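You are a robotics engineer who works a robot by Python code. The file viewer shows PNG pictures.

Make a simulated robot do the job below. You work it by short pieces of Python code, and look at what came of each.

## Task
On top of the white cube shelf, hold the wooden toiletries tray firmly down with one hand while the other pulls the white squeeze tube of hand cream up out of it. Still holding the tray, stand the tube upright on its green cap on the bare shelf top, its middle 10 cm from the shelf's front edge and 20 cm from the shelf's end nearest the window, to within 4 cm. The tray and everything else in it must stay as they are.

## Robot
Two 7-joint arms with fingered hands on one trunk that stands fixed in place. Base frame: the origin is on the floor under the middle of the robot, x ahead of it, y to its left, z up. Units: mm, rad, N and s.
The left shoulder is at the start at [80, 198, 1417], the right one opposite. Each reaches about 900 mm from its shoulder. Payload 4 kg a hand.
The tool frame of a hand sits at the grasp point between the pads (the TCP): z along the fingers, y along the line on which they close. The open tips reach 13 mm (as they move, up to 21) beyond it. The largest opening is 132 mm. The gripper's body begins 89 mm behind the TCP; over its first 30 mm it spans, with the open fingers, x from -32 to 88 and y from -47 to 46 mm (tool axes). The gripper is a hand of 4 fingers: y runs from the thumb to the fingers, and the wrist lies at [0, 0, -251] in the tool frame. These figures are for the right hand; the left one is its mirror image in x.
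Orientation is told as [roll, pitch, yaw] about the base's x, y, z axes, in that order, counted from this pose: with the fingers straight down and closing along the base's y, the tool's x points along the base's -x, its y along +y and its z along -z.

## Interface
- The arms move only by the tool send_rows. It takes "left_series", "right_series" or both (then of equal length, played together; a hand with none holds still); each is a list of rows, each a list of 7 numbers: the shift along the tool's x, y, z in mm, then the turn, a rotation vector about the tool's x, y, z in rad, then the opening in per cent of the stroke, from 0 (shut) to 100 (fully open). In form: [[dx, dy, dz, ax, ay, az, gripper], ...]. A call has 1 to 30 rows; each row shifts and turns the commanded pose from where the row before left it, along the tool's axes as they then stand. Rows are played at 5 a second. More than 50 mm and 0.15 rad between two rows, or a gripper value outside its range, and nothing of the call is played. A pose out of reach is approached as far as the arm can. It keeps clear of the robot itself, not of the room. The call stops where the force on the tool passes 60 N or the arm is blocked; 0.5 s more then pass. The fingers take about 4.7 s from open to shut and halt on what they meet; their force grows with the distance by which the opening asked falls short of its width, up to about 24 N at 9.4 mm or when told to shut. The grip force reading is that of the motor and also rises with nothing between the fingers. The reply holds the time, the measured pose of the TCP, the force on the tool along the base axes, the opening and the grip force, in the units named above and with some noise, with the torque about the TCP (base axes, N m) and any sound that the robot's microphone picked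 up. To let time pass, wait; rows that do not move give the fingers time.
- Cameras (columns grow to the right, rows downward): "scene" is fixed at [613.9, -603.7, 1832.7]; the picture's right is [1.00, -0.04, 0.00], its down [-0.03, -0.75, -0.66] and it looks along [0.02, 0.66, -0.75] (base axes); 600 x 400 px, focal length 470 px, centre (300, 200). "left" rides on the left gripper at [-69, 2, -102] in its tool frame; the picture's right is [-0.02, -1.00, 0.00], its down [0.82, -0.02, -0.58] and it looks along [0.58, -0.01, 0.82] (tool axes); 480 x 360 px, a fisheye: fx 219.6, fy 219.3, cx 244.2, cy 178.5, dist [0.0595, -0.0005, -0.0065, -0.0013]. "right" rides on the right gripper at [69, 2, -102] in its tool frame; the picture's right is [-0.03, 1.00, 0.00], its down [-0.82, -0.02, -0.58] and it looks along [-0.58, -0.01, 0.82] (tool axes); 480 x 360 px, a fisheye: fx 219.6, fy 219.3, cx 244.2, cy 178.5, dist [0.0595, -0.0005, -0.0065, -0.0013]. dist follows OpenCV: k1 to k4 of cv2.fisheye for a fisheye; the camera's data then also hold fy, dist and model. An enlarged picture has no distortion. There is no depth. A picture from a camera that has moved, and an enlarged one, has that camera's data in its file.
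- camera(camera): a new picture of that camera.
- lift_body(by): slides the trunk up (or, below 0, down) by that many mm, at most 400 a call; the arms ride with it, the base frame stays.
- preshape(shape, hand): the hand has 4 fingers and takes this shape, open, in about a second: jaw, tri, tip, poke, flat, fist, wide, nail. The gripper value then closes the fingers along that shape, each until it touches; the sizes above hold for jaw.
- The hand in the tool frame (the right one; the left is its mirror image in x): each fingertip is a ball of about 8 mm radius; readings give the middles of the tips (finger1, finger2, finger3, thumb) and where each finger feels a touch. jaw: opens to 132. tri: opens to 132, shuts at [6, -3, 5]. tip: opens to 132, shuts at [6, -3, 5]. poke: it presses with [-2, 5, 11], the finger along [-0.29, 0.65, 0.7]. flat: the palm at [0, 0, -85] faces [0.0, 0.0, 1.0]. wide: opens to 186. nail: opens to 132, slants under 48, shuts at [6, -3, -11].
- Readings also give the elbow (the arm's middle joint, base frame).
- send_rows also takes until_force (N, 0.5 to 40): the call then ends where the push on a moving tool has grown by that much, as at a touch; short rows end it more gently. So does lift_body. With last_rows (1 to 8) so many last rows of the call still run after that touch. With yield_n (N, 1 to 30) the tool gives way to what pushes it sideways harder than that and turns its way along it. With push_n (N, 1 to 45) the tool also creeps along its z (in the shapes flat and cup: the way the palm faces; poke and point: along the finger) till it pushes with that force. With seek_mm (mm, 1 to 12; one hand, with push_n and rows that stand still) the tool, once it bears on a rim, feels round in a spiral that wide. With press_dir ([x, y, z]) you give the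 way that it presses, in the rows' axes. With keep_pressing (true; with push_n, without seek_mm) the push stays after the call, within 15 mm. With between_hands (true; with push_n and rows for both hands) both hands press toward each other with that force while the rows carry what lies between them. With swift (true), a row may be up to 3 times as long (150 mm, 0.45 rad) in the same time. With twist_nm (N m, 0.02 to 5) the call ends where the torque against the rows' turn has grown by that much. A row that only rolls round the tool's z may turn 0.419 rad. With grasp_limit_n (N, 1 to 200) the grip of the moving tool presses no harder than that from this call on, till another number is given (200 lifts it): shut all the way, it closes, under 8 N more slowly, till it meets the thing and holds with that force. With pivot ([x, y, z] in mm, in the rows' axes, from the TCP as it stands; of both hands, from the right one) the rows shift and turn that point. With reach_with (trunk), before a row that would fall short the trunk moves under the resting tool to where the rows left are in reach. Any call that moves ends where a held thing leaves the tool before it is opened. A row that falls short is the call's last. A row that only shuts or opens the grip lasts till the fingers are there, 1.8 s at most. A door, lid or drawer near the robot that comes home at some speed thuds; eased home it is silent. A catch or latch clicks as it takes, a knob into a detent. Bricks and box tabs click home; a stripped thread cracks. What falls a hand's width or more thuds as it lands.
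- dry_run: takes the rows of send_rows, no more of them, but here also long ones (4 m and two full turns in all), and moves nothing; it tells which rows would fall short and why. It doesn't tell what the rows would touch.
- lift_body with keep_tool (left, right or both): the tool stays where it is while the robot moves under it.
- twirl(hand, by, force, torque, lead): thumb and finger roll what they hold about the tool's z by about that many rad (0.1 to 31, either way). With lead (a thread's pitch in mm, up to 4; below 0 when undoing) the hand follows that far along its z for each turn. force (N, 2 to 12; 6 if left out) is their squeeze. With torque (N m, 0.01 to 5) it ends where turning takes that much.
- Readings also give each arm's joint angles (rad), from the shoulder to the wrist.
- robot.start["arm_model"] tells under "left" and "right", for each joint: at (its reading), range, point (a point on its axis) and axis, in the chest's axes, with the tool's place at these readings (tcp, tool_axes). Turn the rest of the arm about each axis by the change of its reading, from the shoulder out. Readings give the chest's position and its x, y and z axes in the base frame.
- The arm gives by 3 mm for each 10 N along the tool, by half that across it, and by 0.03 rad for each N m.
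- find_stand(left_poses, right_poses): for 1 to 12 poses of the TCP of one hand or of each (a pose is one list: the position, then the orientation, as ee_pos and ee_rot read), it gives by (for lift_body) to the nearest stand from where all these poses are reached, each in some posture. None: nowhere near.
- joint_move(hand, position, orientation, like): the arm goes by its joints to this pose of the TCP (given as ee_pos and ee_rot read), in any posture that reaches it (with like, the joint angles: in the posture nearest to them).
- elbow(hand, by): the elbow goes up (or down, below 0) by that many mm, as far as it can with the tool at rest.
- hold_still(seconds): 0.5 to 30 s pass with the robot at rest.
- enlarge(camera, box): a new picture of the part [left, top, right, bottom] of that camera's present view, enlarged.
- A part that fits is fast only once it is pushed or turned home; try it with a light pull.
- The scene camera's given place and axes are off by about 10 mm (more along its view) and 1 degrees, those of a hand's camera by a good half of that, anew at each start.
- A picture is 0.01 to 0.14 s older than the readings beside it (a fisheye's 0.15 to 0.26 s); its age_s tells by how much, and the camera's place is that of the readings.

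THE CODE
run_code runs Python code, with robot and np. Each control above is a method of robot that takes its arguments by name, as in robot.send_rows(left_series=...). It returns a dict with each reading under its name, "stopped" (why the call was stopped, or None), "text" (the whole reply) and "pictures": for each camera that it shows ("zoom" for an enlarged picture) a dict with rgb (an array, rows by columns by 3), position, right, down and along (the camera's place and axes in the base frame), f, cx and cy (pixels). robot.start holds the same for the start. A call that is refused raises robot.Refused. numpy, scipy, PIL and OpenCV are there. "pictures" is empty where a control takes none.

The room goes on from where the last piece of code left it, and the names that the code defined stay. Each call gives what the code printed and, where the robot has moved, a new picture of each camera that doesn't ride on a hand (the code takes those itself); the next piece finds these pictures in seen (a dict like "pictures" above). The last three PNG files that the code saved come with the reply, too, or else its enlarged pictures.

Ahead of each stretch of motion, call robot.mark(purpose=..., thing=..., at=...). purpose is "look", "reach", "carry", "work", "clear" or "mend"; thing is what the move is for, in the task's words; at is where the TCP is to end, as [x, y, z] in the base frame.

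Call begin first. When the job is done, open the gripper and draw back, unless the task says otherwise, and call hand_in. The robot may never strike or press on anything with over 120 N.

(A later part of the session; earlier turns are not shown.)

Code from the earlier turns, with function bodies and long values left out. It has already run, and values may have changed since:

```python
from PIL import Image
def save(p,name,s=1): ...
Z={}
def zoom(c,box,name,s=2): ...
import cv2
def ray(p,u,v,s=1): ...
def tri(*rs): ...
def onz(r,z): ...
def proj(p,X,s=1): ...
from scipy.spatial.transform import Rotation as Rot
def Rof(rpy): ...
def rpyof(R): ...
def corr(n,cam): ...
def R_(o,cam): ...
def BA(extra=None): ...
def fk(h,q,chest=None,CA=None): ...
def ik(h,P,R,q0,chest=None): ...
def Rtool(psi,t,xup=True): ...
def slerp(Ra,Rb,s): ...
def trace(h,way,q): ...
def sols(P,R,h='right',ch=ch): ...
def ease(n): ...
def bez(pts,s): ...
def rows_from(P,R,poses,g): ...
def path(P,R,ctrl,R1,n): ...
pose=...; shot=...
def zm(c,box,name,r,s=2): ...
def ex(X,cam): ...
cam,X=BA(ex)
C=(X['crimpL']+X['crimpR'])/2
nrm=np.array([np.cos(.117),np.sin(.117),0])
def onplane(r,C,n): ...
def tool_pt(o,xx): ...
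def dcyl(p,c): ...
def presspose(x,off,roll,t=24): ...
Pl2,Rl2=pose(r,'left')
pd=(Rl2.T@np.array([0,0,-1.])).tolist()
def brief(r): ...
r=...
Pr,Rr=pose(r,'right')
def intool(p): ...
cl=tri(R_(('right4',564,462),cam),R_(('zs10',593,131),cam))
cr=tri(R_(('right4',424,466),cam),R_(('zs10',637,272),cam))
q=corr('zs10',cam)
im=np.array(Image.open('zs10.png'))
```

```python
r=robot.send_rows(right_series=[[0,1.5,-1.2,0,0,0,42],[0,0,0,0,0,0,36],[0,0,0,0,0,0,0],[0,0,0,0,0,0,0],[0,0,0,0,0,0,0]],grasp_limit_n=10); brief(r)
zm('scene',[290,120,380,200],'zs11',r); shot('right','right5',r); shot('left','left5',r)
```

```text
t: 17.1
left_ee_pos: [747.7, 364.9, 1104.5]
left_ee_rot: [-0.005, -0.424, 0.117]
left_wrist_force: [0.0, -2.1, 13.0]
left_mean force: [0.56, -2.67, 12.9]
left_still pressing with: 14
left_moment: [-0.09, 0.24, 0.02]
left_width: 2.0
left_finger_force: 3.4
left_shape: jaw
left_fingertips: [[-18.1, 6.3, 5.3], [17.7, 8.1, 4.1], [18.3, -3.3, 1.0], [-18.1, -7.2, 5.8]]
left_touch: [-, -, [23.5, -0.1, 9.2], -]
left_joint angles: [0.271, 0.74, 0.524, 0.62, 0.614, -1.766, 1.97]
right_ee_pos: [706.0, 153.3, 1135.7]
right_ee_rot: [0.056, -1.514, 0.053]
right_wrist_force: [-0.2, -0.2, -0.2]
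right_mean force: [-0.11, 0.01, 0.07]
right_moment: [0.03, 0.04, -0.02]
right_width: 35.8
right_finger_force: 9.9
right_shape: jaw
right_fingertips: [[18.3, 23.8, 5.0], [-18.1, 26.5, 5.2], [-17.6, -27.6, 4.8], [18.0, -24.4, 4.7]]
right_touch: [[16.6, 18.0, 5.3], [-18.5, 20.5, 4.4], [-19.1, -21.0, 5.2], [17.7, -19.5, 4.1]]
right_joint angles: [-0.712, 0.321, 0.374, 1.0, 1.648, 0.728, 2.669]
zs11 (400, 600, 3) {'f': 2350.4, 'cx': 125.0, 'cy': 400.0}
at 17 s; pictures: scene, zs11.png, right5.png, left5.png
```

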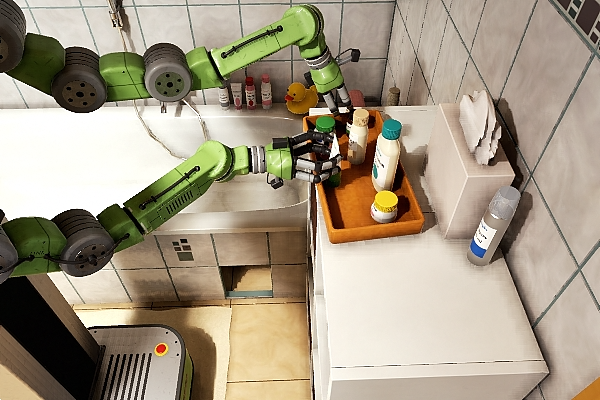

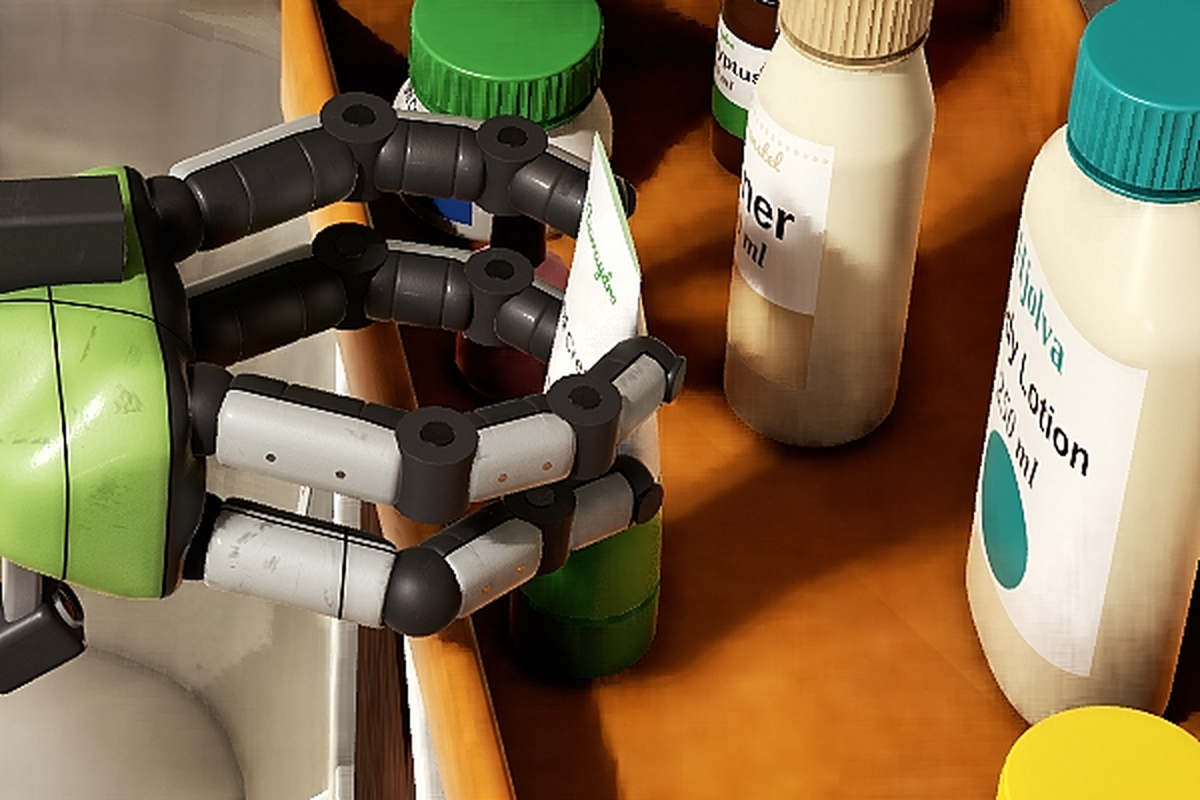

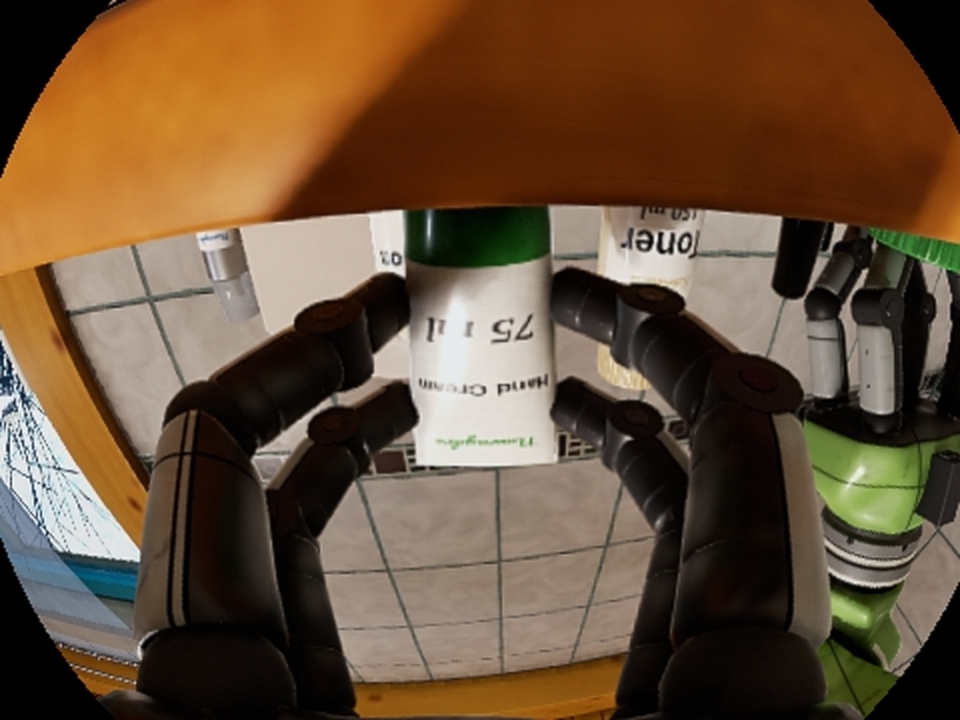

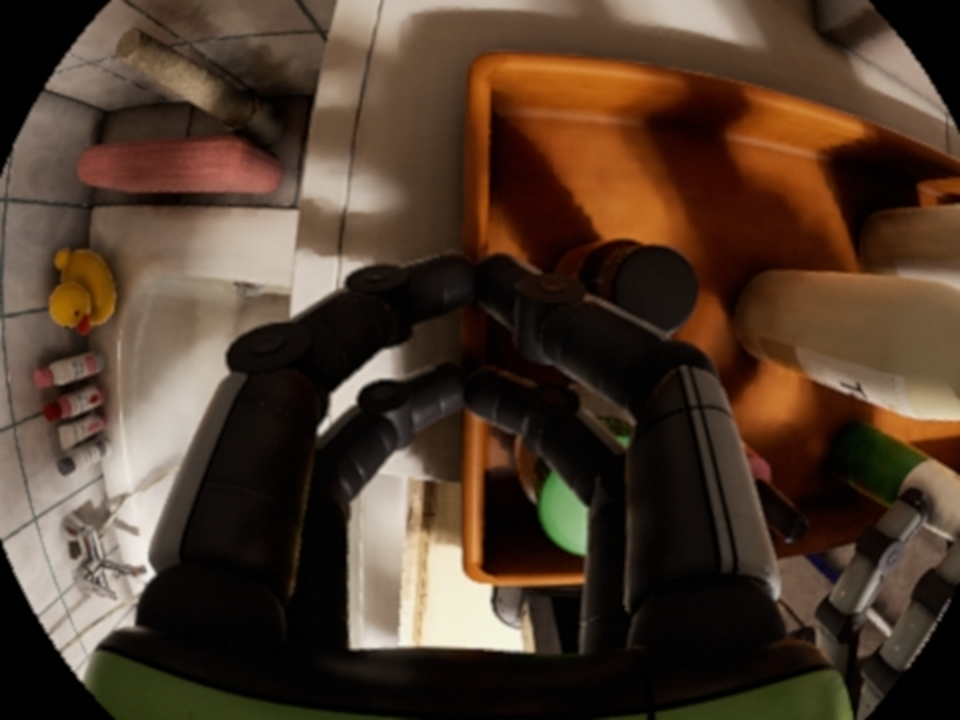

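```python
Pg,Rgm=pose(r,'right'); Pr,Rr=Pg,Rgm
print('camera corner',intool(onplane(R_(('zs11',85,650),cam),Pr+Rr@np.array([0,-12,0.]),Rr[:,1])))
tube_t=Rgm.T@(np.array([711.3,153.2,1048.7])-Pg); ax_t=Rgm.T@np.array([0,0,1.]); print(tube_t,ax_t)
Rp=Rot.from_euler('z',np.radians(-14)).as_matrix()@Rgm
T=np.array([770.5,-97.4,1041.4]); Pp=T-Rp@tube_t; print(Pp)
up=path(Pg,Rgm,[Pg+[0,0,68]],Rgm,9)
U=up[-1][0]
car=path(U,Rgm,[U+[0,-120,8],Pp+[0,0,105],Pp+[0,0,22]],Rp,16)
d=robot.dry_run(right_series=rows_from(Pg,Rgm,up+car+[(Pp-[0,0,4],Rp)],0))['text']; print(d)
for p,R in car: print(p+R@tube_t, p+R@np.array([80,0,-96.]))
if 'every row is in reach' in d:
    robot.mark(purpose='work',thing='white squeeze tube of hand cream',at=U.tolist())
    r=robot.send_rows(right_series=rows_from(Pg,Rgm,up,0)); brief(r)
    zm('scene',[255,90,405,200],'zs12',r); shot('right','right6',r)
```

```text
camera corner [  69.6  -12.  -107.6]
[86.6 -1.  10.2] [-1.   0.  -0.1]
[ 765.4  -96.  1128.4]
every row is in reach
right fingertips at the last pose, as now bent (base frame): [[773.0, -72.0, 1106.0], [775.0, -70.0, 1142.0], [768.0, -123.0, 1142.0], [766.0, -120.0, 1106.0]]
[ 711.3  149.1 1117. ] [ 606.2  138.9 1129.5]
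[ 711.6  137.6 1117.8] [ 606.4  128.2 1130.4]
[ 712.7  119.7 1119.2] [ 607.4  111.5 1131.7]
[ 715.2   96.6 1121. ] [ 609.8   90.  1133.6]
[ 719.4   69.6 1123. ] [ 613.8   65.  1135.6]
[ 725.3   40.5 1124.7] [ 619.7   38.1 1137.2]
[ 732.7   11.  1125.3] [ 627.1   10.9 1137.9]
[ 740.9  -17.1 1124.2] [ 635.3  -14.8 1136.7]
[ 749.1  -42.  1120.7] [ 643.6  -37.3 1133.3]
[ 756.5  -62.6 1114.5] [ 651.1  -55.5 1127.1]
[ 762.5  -78.  1105.7] [ 657.2  -68.7 1118.3]
[ 766.7  -88.3 1095.1] [ 661.6  -77.1 1107.7]
[ 769.1  -94.1 1083.8] [ 664.2  -81.3 1096.4]
[ 770.2  -96.6 1073.5] [ 665.5  -82.6 1086.1]
[ 770.5  -97.3 1066.2] [ 665.9  -82.5 1078.7]
[ 770.5  -97.4 1063.4] [ 666.   -82.2 1076. ]
t: 19.2
left_ee_pos: [747.7, 365.1, 1104.5]
left_ee_rot: [-0.004, -0.424, 0.117]
left_wrist_force: [-0.2, -2.2, 13.3]
left_still pressing with: 14
left_moment: [-0.06, 0.2, 0.0]
left_width: 1.7
left_finger_force: 3.6
left_shape: jaw
left_fingertips: [[-18.1, 6.3, 5.3], [18.5, 8.2, 5.5], [18.3, -3.3, 1.0], [-18.1, -7.2, 5.8]]
left_touch: [-, -, [22.2, -1.3, 8.7], -]
left_joint angles: [0.271, 0.74, 0.524, 0.62, 0.614, -1.766, 1.969]
right_ee_pos: [705.2, 153.4, 1204.1]
right_ee_rot: [0.062, -1.517, 0.045]
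right_wrist_force: [-0.4, 0.5, -1.1]
right_moment: [-0.01, 0.0, -0.02]
right_width: 35.7
right_finger_force: 10.0
right_shape: jaw
right_fingertips: [[18.3, 23.8, 5.0], [-18.1, 26.5, 5.2], [-17.6, -27.6, 4.8], [18.0, -24.4, 4.7]]
right_touch: [[18.3, 18.0, 5.6], [-18.3, 21.1, 5.7], [-19.3, -21.3, 4.9], [17.9, -19.2, 4.9]]
right_joint angles: [-0.714, 0.278, 0.536, 1.052, 1.834, 0.803, 2.388]
zs12 (400, 600, 3) {'f': 1709.4, 'cx': 190.9, 'cy': 400.0}
at 19 s; pictures: scene, zs12.png, right6.png
```

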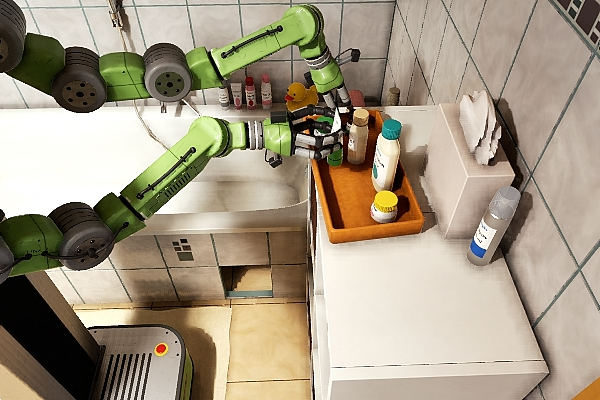

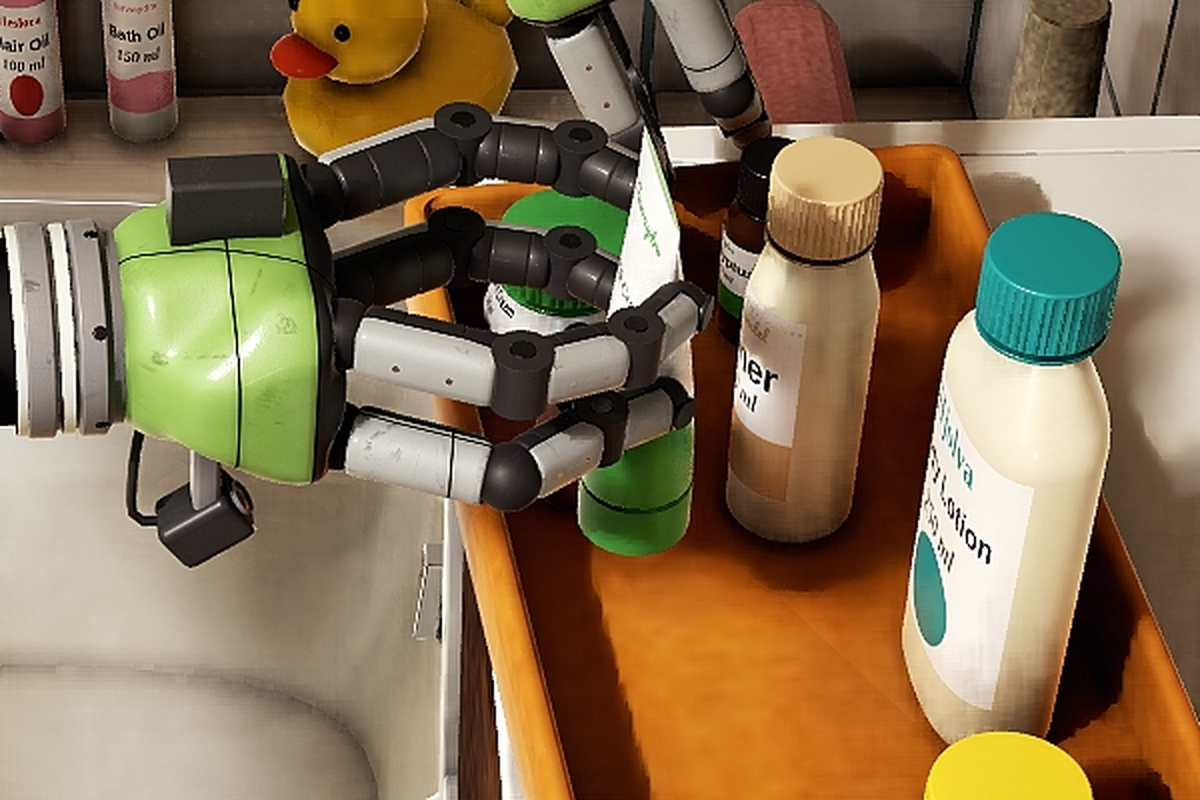

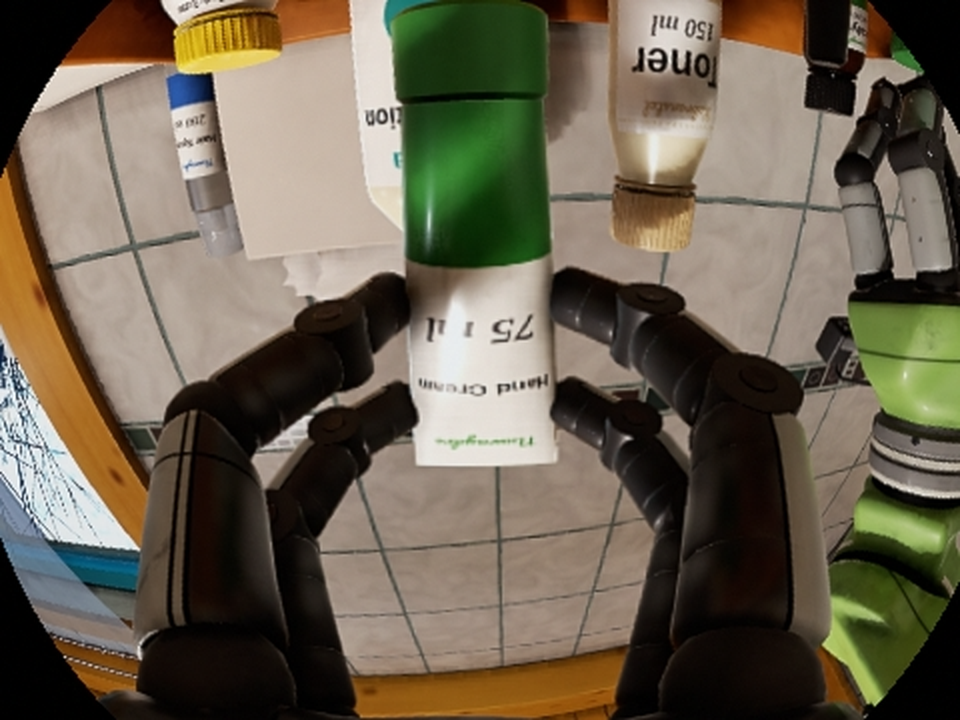

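```python
Pr,Rr=pose(r,'right')
car=path(Pr,Rr,[Pr+[0,-120,6],Pp+[0,0,100],Pp+[0,0,12]],Rp,16)
robot.mark(purpose='carry',thing='white squeeze tube of hand cream',at=Pp.tolist())
r=robot.send_rows(right_series=rows_from(Pr,Rr,car,0)); brief(r)
zm('scene',[280,190,445,310],'zs13',r); shot('right','right7',r); zm('right',[130,0,350,160],'zr13',r)
```

```text
t: 22.9
left_ee_pos: [747.6, 364.9, 1104.5]
left_ee_rot: [-0.004, -0.423, 0.116]
left_wrist_force: [1.1, -2.0, 13.6]
left_still pressing with: 14
left_moment: [-0.1, 0.21, 0.02]
left_width: 1.3
left_finger_force: 3.2
left_shape: jaw
left_fingertips: [[-18.1, 6.3, 5.3], [18.5, 8.2, 5.5], [18.3, -3.3, 1.0], [-18.1, -7.2, 5.8]]
left_touch: [-, -, [22.1, -0.8, 8.7], -]
left_joint angles: [0.272, 0.735, 0.527, 0.623, 0.614, -1.766, 1.969]
right_ee_pos: [767.0, -95.5, 1139.9]
right_ee_rot: [0.016, -1.519, -0.15]
right_wrist_force: [-0.6, 0.3, -1.2]
right_moment: [-0.02, -0.02, 0.01]
right_width: 35.7
right_finger_force: 9.7
right_shape: jaw
right_fingertips: [[18.3, 23.8, 5.0], [-18.1, 26.5, 5.2], [-17.6, -27.6, 4.8], [18.0, -24.4, 4.7]]
right_touch: [[18.5, 18.4, 4.9], [-19.3, 20.2, 5.1], [-18.6, -20.5, 5.1], [18.5, -19.1, 4.3]]
right_joint angles: [-0.3, 0.152, 0.452, 1.161, 1.916, 0.576, 2.471]
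zs13 (400, 600, 3) {'f': 1567.0, 'cx': 91.7, 'cy': 33.3}
zr13 (480, 480, 3) {'f': 352.4, 'cx': 250.9, 'cy': 451.2}
at 23 s; pictures: scene, zs13.png, right7.png, zr13.png
```

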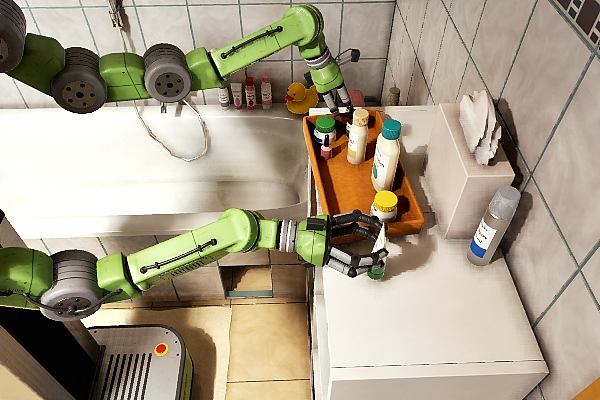

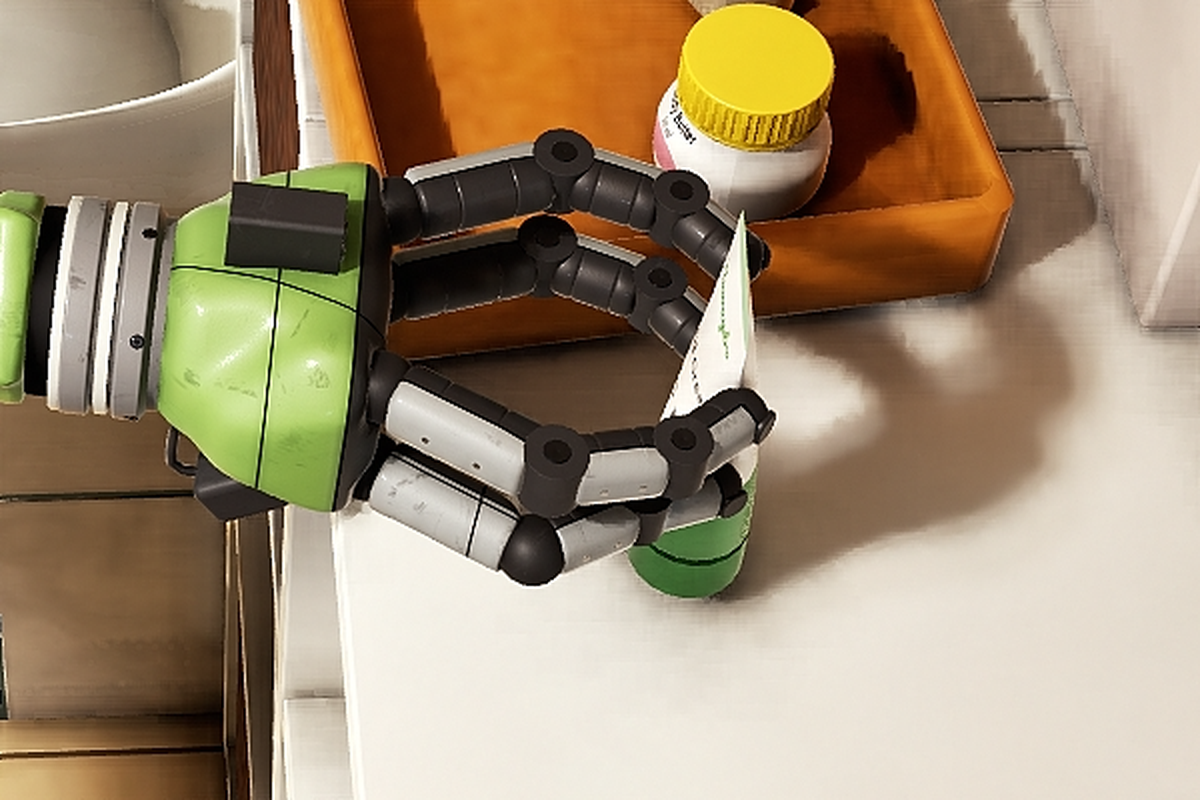

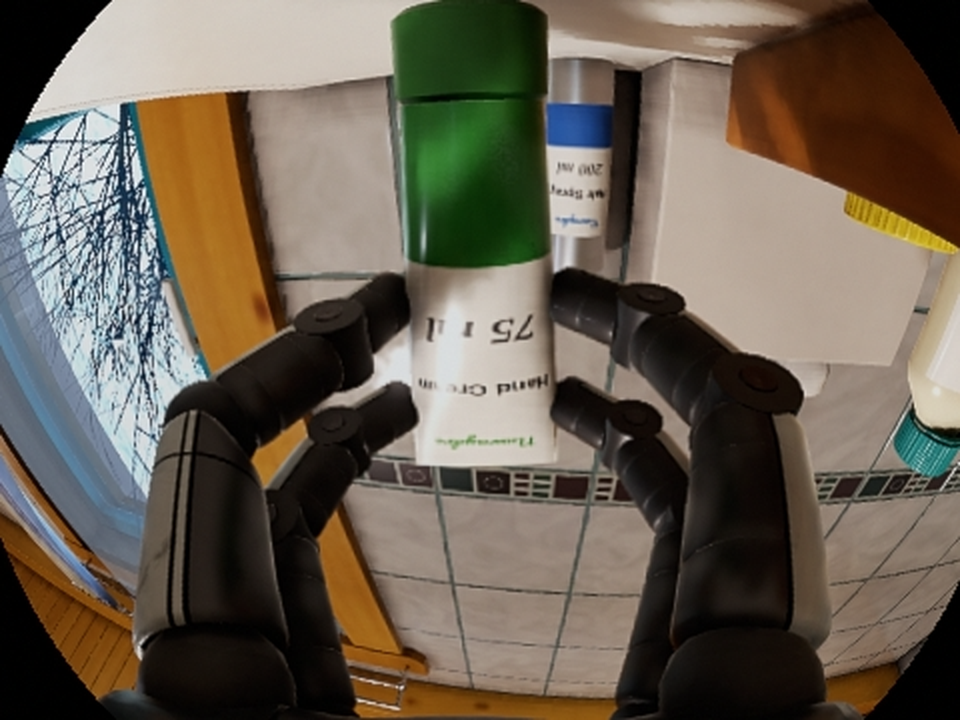

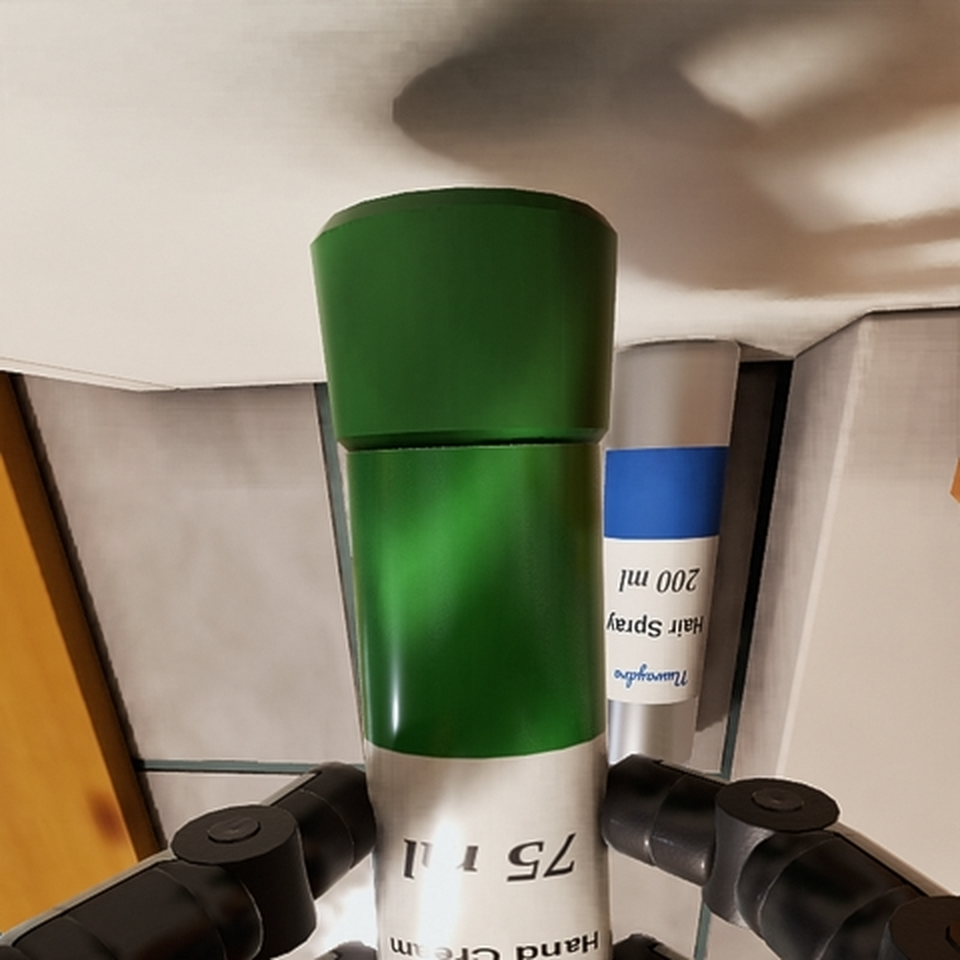

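```python
Pr,Rr=pose(r,'right'); print('cap',Pr+Rr@tube_t,'tilt deg',np.degrees((Rr@ax_t)[:2]))
dz=np.cumsum([3,3,2.5,1.5,1,1,1,1,1,1,1])
r=robot.send_rows(right_series=rows_from(Pr,Rr,[(Pr-[0,0,d],Rr) for d in dz],0),until_force=2); brief(r)
Pr,Rr=pose(r,'right'); print('cap',Pr+Rr@tube_t)
zm('scene',[280,190,445,310],'zs14',r); zm('right',[130,0,350,160],'zr14',r)
```

```text
cap [ 772.5  -97.1 1052.9] tilt deg [-0.3  0.2]
t: 25.1
left_ee_pos: [747.6, 364.7, 1104.4]
left_ee_rot: [-0.004, -0.423, 0.116]
left_wrist_force: [1.6, -2.8, 13.6]
left_still pressing with: 14
left_moment: [-0.04, 0.18, 0.03]
left_width: 2.0
left_finger_force: 2.5
left_shape: jaw
left_fingertips: [[-18.1, 6.3, 5.3], [18.1, 9.0, 4.0], [18.3, -3.3, 1.0], [-18.1, -7.2, 5.8]]
left_touch: [-, -, [23.1, -1.4, 8.7], -]
left_joint angles: [0.272, 0.737, 0.525, 0.623, 0.614, -1.765, 1.969]
right_ee_pos: [766.0, -97.1, 1126.7]
right_ee_rot: [0.035, -1.518, -0.168]
right_wrist_force: [-0.7, 0.5, 2.1]
right_moment: [0.0, 0.05, 0.02]
right_width: 35.7
right_finger_force: 10.2
right_shape: jaw
right_fingertips: [[18.3, 23.8, 5.0], [-18.1, 26.5, 5.2], [-17.6, -27.6, 4.8], [18.0, -24.4, 4.7]]
right_touch: [[17.9, 18.1, 5.5], [-19.0, 21.1, 5.1], [-18.7, -21.0, 5.2], [18.3, -17.9, 5.0]]
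right_joint angles: [-0.3, 0.166, 0.412, 1.155, 1.868, 0.557, 2.538]
stopped in row 9 (right hand): the force on the tool changed by as much as was asked; the commanded pose now lies on the row's line, as far along as the tool got
cap [ 771.4  -98.6 1039.7]
zs14 (400, 600, 3) {'f': 1567.0, 'cx': 91.7, 'cy': 33.3}
zr14 (480, 480, 3) {'f': 352.4, 'cx': 250.9, 'cy': 451.2}
at 25 s; pictures: scene, zs14.png, zr14.png
```

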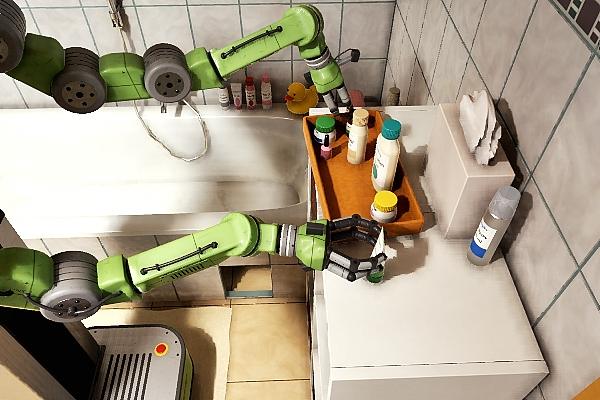

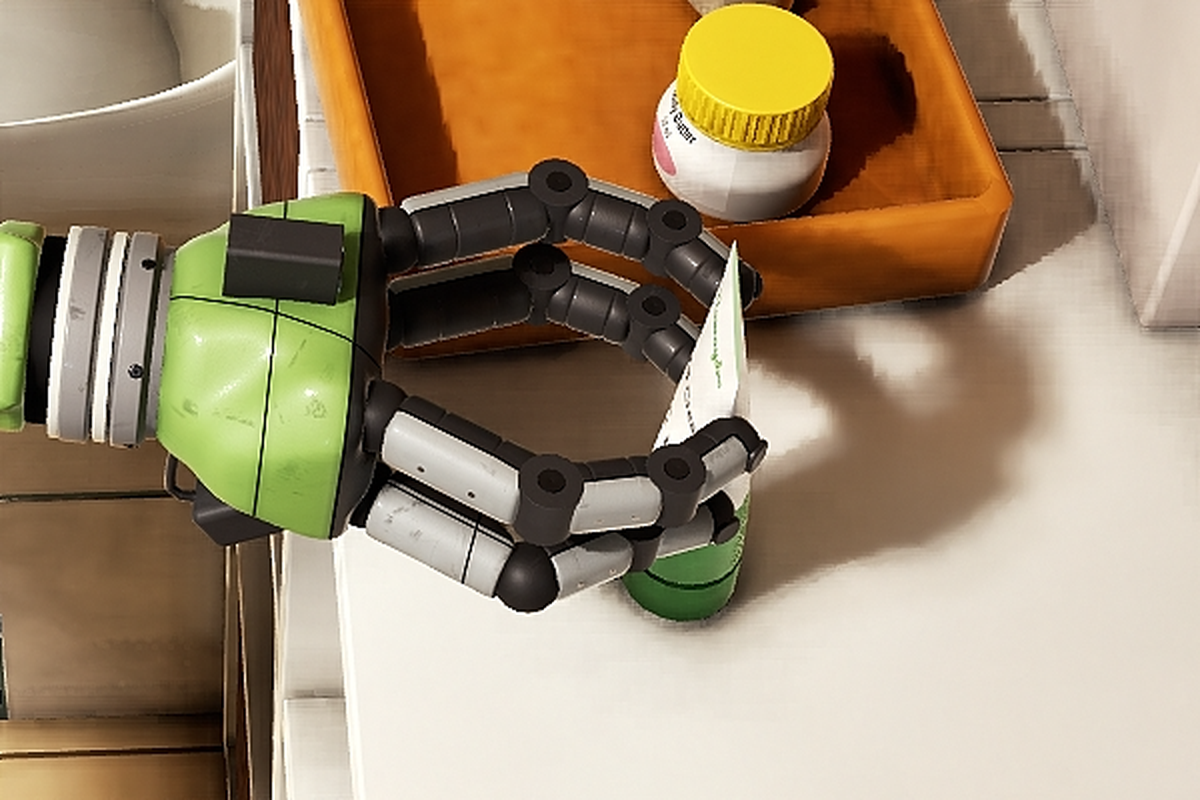

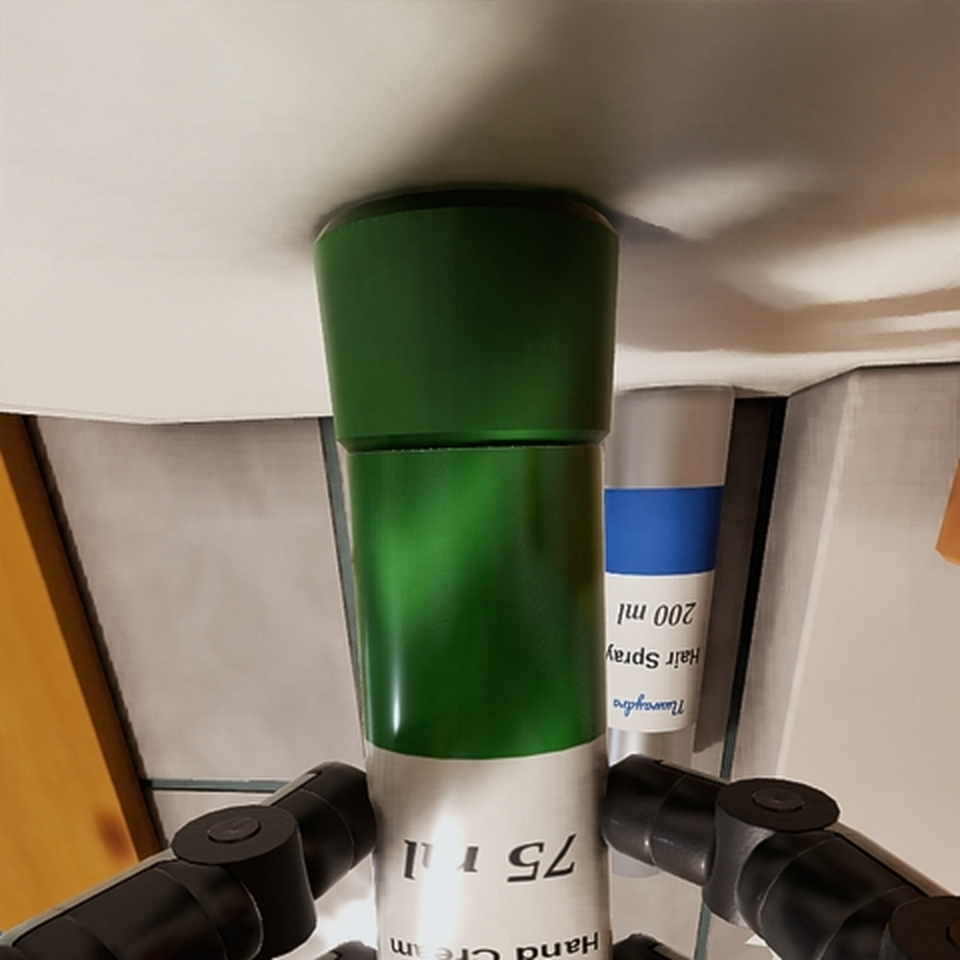

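```python
E=Pr+np.array([-125,0,50.])
robot.mark(purpose='clear',thing='white squeeze tube of hand cream',at=E.tolist())
r=robot.send_rows(right_series=[[0,0,0,0,0,0,54]]); brief(r)
if r['right_width']>62:
    Pr,Rr=pose(r,'right')
    r=robot.send_rows(right_series=rows_from(Pr,Rr,path(Pr,Rr,[Pr+[-60,6,12],E],Rr,10),54)); brief(r)
zm('scene',[280,190,445,310],'zs15',r); zm('right',[130,0,350,160],'zr15',r)
```

```text
t: 26.5
left_ee_pos: [747.6, 364.7, 1104.3]
left_ee_rot: [-0.004, -0.423, 0.116]
left_wrist_force: [1.5, -1.6, 13.6]
left_mean force: [1.84, -1.97, 13.51]
left_still pressing with: 14
left_moment: [-0.07, 0.23, 0.03]
left_width: 2.0
left_finger_force: 3.0
left_shape: jaw
left_fingertips: [[-18.1, 6.3, 5.3], [18.1, 9.0, 4.0], [18.3, -3.3, 1.0], [-18.1, -7.2, 5.8]]
left_touch: [-, -, [22.8, -0.6, 8.8], -]
left_joint angles: [0.272, 0.735, 0.527, 0.623, 0.614, -1.765, 1.969]
right_ee_pos: [766.5, -96.6, 1126.3]
right_ee_rot: [0.024, -1.517, -0.156]
right_wrist_force: [0.1, 0.5, 0.0]
right_mean force: [-0.02, -0.07, 0.48]
right_moment: [0.01, 0.05, 0.0]
right_width: 70.1
right_finger_force: 0.1
right_shape: jaw
right_fingertips: [[18.2, 43.2, 5.1], [-17.7, 43.6, 5.0], [-17.5, -43.2, 4.6], [18.1, -42.4, 5.4]]
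right_joint angles: [-0.3, 0.168, 0.41, 1.154, 1.866, 0.559, 2.538]
t: 28.8
left_ee_pos: [747.6, 364.8, 1104.1]
left_ee_rot: [-0.004, -0.423, 0.116]
left_wrist_force: [2.6, -2.0, 12.9]
left_still pressing with: 14
left_moment: [-0.03, 0.2, -0.03]
left_width: 2.0
left_finger_force: 3.3
left_shape: jaw
left_fingertips: [[-18.1, 6.3, 5.3], [18.1, 9.0, 4.0], [18.3, -3.3, 1.0], [-18.1, -7.2, 5.8]]
left_touch: [-, -, [23.2, -1.3, 9.4], -]
left_joint angles: [0.272, 0.738, 0.524, 0.621, 0.613, -1.763, 1.967]
right_ee_pos: [642.1, -96.8, 1177.1]
right_ee_rot: [0.024, -1.515, -0.156]
right_wrist_force: [0.2, -0.1, 0.2]
right_moment: [-0.01, 0.02, 0.0]
right_width: 70.4
right_finger_force: 0.2
right_shape: jaw
right_fingertips: [[18.2, 43.2, 5.1], [-17.7, 43.8, 4.9], [-17.5, -43.2, 4.6], [18.1, -42.4, 5.4]]
right_joint angles: [-0.408, -0.305, 0.67, 1.592, 1.988, 0.799, 2.215]
zs15 (400, 600, 3) {'f': 1567.0, 'cx': 91.7, 'cy': 33.3}
zr15 (480, 480, 3) {'f': 352.4, 'cx': 250.9, 'cy': 451.2}
at 29 s; pictures: scene, zs15.png, zr15.png
```

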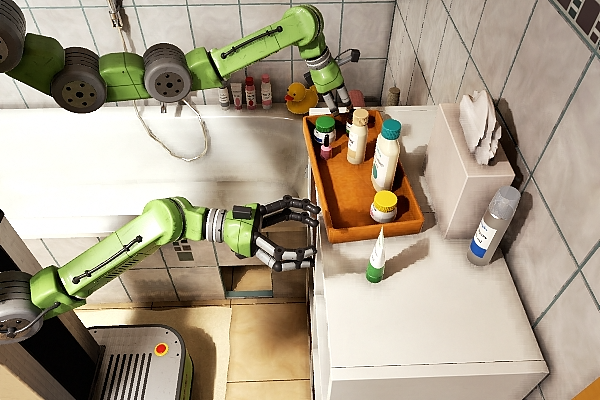

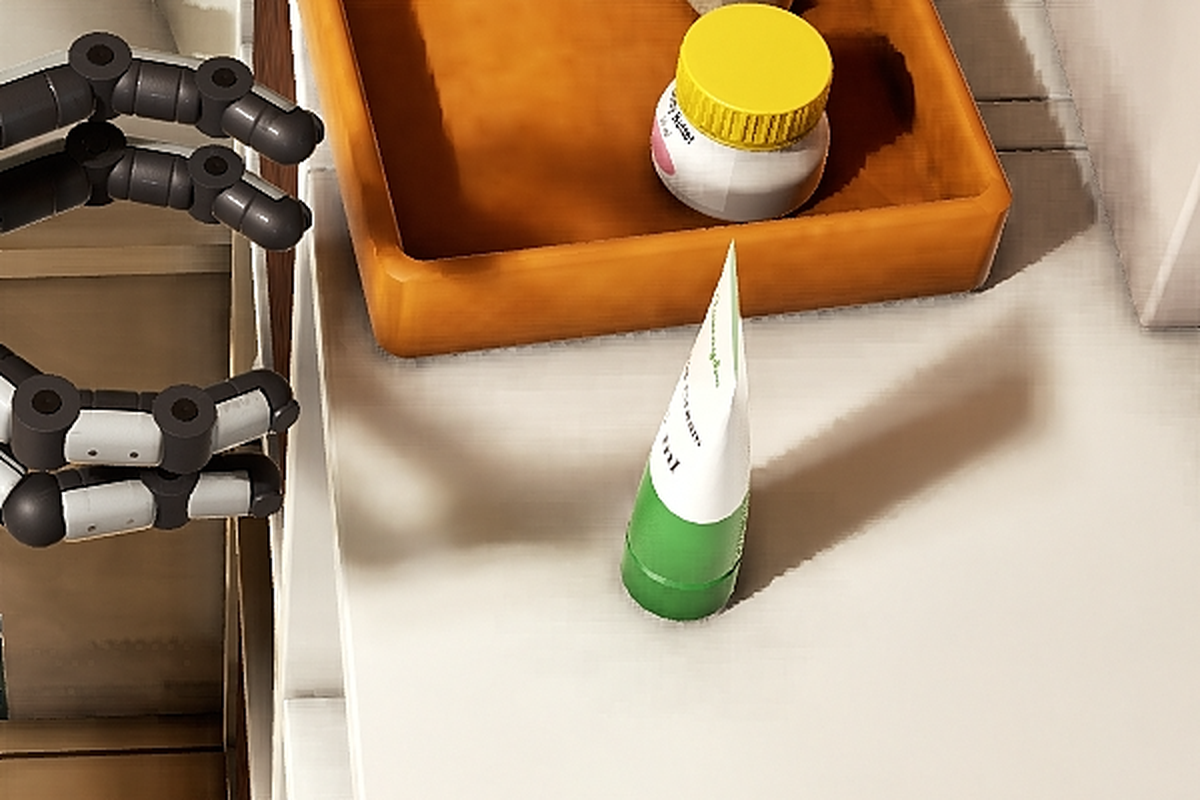

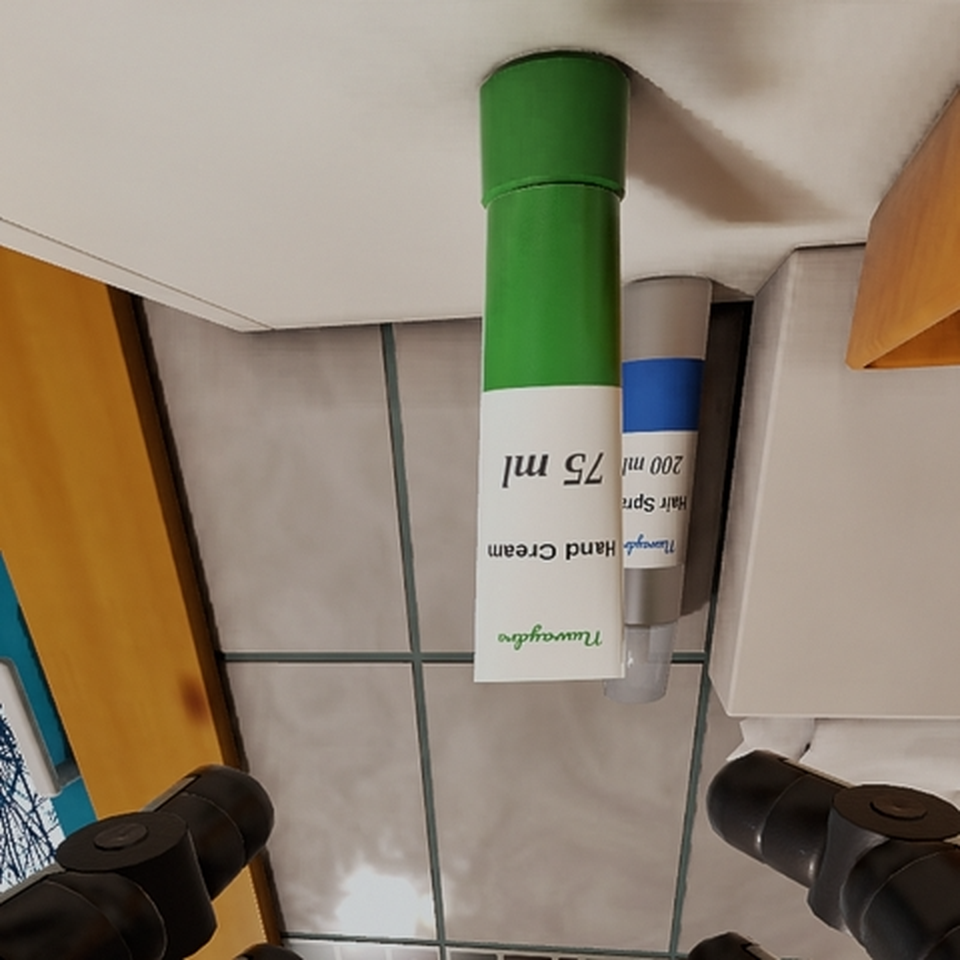

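```python
a=tri(R_(('zs15',732,240),cam),R_(('zr15',625,678),cam)); b=tri(R_(('zs15',735,378),cam),R_(('zr15',474,682),cam)); M=(a[0]+b[0])/2
fe,we=M[0]-X['sFR'][0],M[1]-X['sFR'][1]
print(a,b,'from front',fe,'from window end',we)
if abs(fe-100)<15 and abs(we-200)<15:
    Pl3,Rl3=pose(r,'left'); E=np.array([650,362,1235.]); n=16
    ps=path(Pl3,Rl3,[Pl3+[0,3,95],E],Rl3,n)
    g=[0 if p[2]<1145 else 54 for p,_ in ps]
    rows=rows_from(Pl3,Rl3,ps,g)
    d=robot.dry_run(left_series=rows)['text']; print(d)
    if 'every row is in reach' in d:
        robot.mark(purpose='clear',thing='wooden toiletries tray',at=E.tolist())
        r=robot.send_rows(left_series=rows); brief(r)
p=zm('scene',[290,70,410,195],'zs16',r); p2=zm('scene',[305,100,430,250],'zs17',r)
Image.fromarray(np.vstack([(p['rgb']//2+Z['zs6']['rgb']//2),(p2['rgb']//2+Z['zs2']['rgb']//2)])).resize((900,1200),Image.LANCZOS).save('cmp.png')
```

```text
(array([ 773.2,  -73. , 1171.1]), array([0.3, 0.3])) (array([ 766.7, -120.1, 1171.5]), array([0.5, 0.5])) from front 98.40423858155475 from window end 200.82101774346185
every row is in reach
left fingertips at the last pose, as now bent (base frame): [[668.0, 372.0, 1227.0], [635.0, 371.0, 1214.0], [635.0, 358.0, 1216.0], [670.0, 359.0, 1227.0]]
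t: 32.5
left_ee_pos: [649.7, 363.5, 1224.9]
left_ee_rot: [-0.001, -0.418, 0.114]
left_wrist_force: [0.4, 0.0, 0.6]
left_moment: [0.0, 0.0, 0.01]
left_width: 71.9
left_finger_force: 0.0
left_shape: jaw
left_fingertips: [[-17.0, 44.6, 6.1], [18.0, 45.5, 4.3], [17.9, -44.1, 5.5], [-17.9, -44.2, 4.8]]
left_joint angles: [0.319, 0.386, 1.147, 0.737, 0.969, -2.358, 2.288]
right_ee_pos: [643.1, -95.5, 1177.1]
right_ee_rot: [-0.007, -1.516, -0.125]
right_wrist_force: [0.1, 0.3, -0.8]
right_moment: [0.01, 0.01, 0.03]
right_width: 70.4
right_finger_force: 0.0
right_shape: jaw
right_fingertips: [[18.2, 43.2, 5.1], [-17.7, 43.8, 4.9], [-17.5, -43.2, 4.6], [18.1, -42.4, 5.4]]
right_joint angles: [-0.408, -0.307, 0.672, 1.593, 1.986, 0.799, 2.215]
zs16 (400, 600, 3) {'f': 1504.3, 'cx': 140.0, 'cy': 416.0}
zs17 (400, 600, 3) {'f': 1253.6, 'cx': 120.0, 'cy': 266.7}
at 32 s; pictures: scene, zs16.png, zs17.png, cmp.png
```

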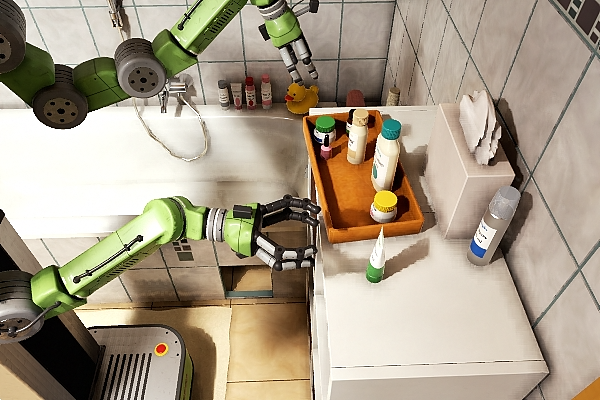

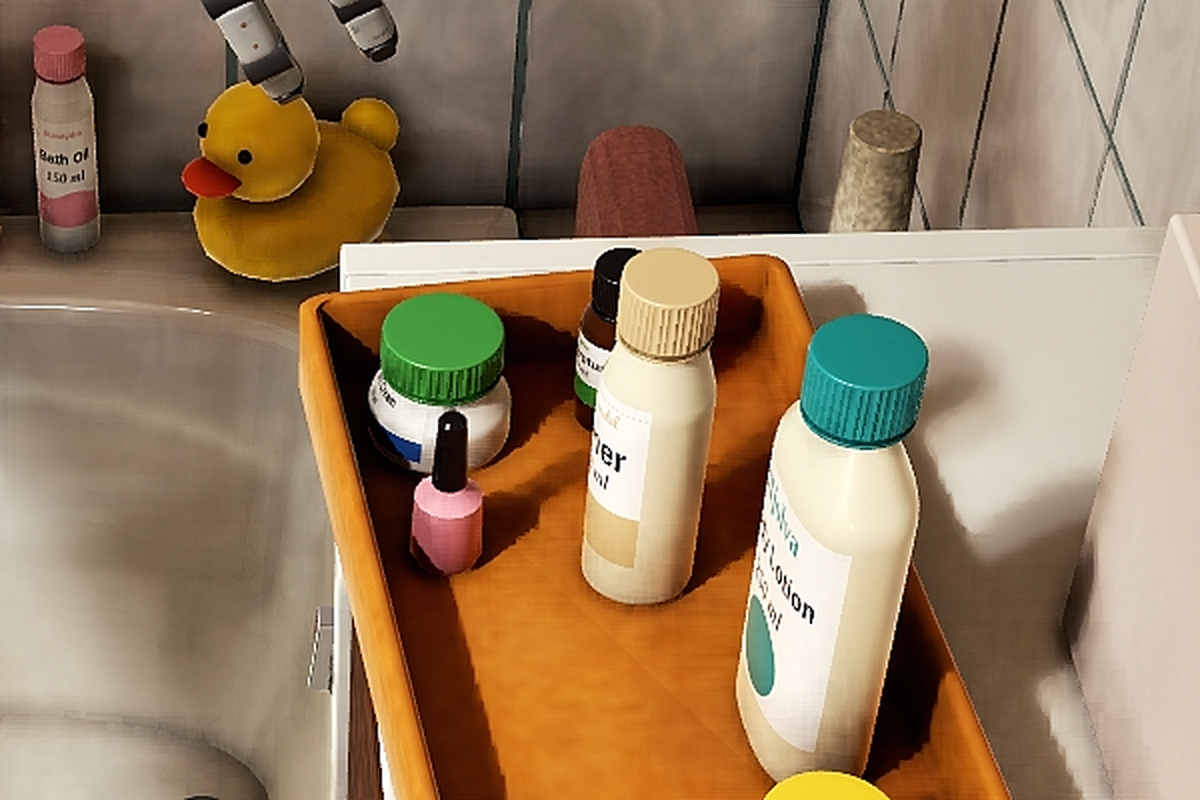

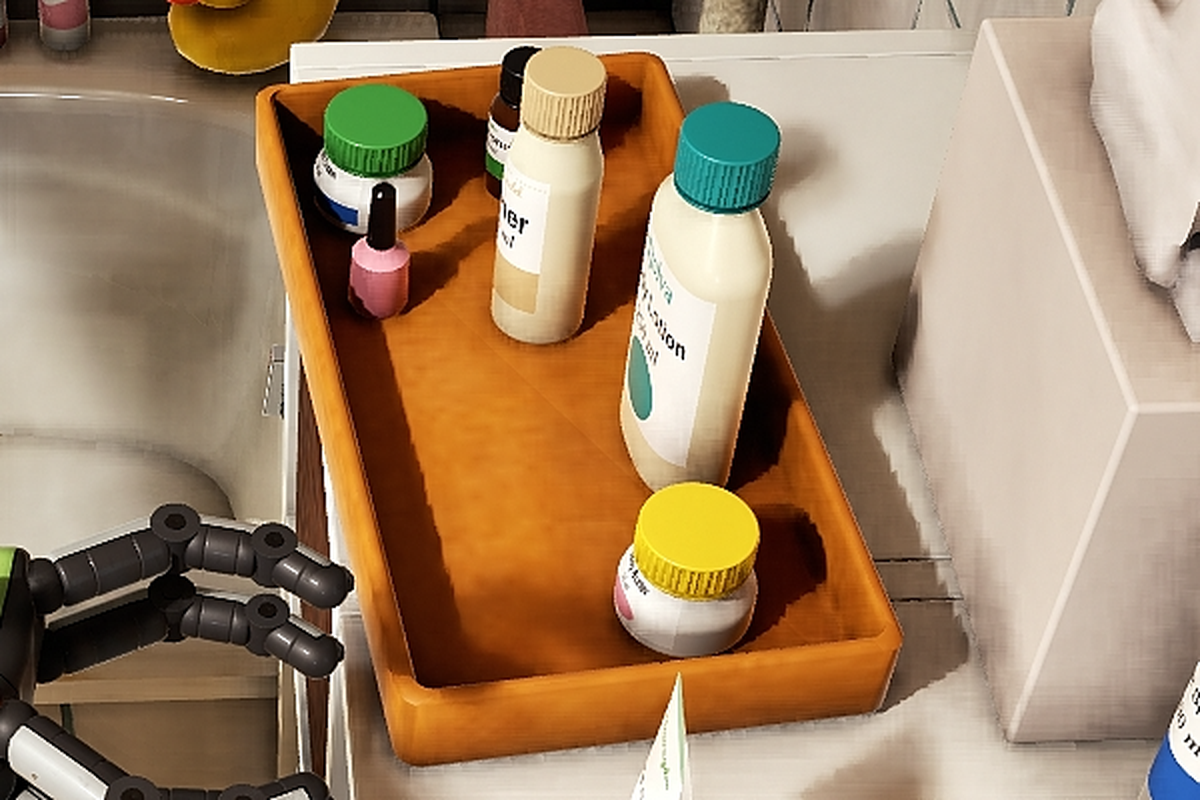

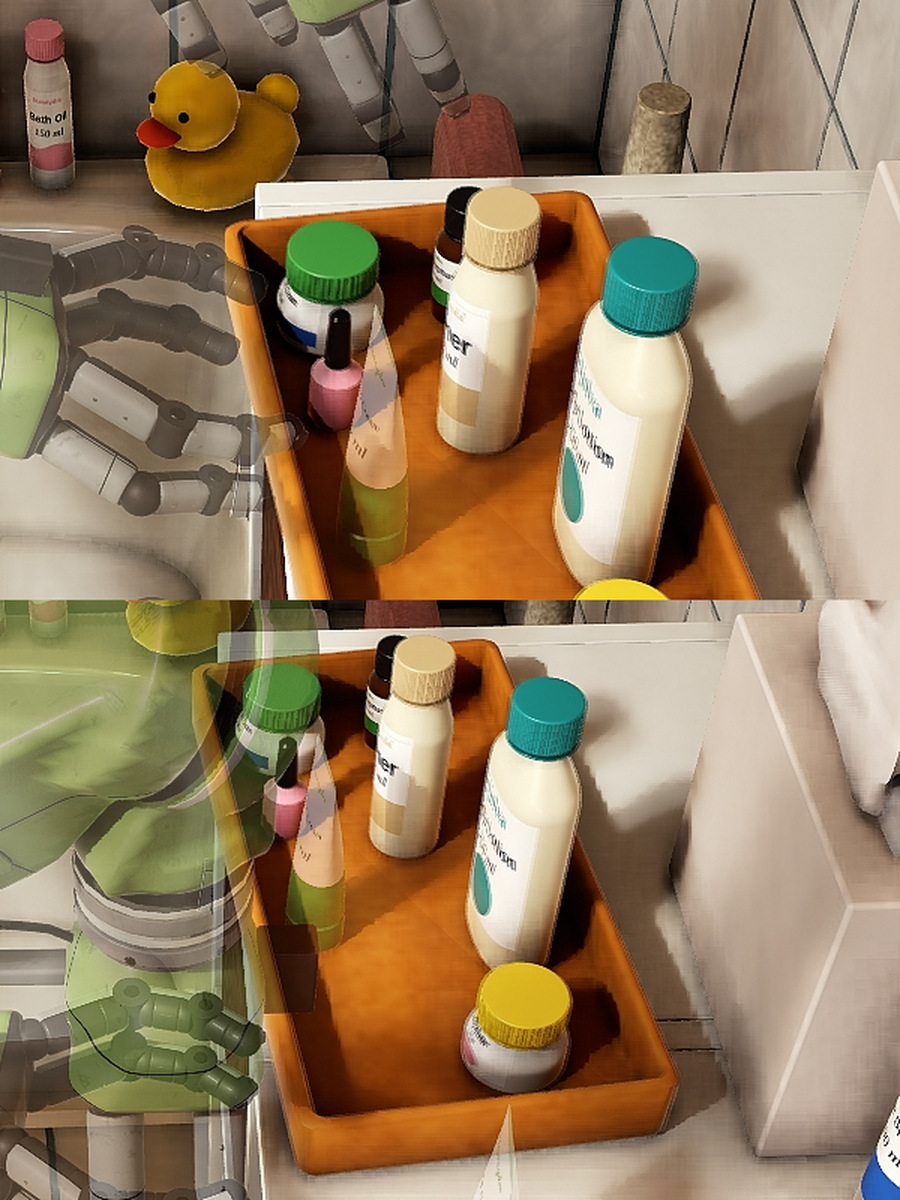

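Request:
hand_in()

```text
Handed in.
```

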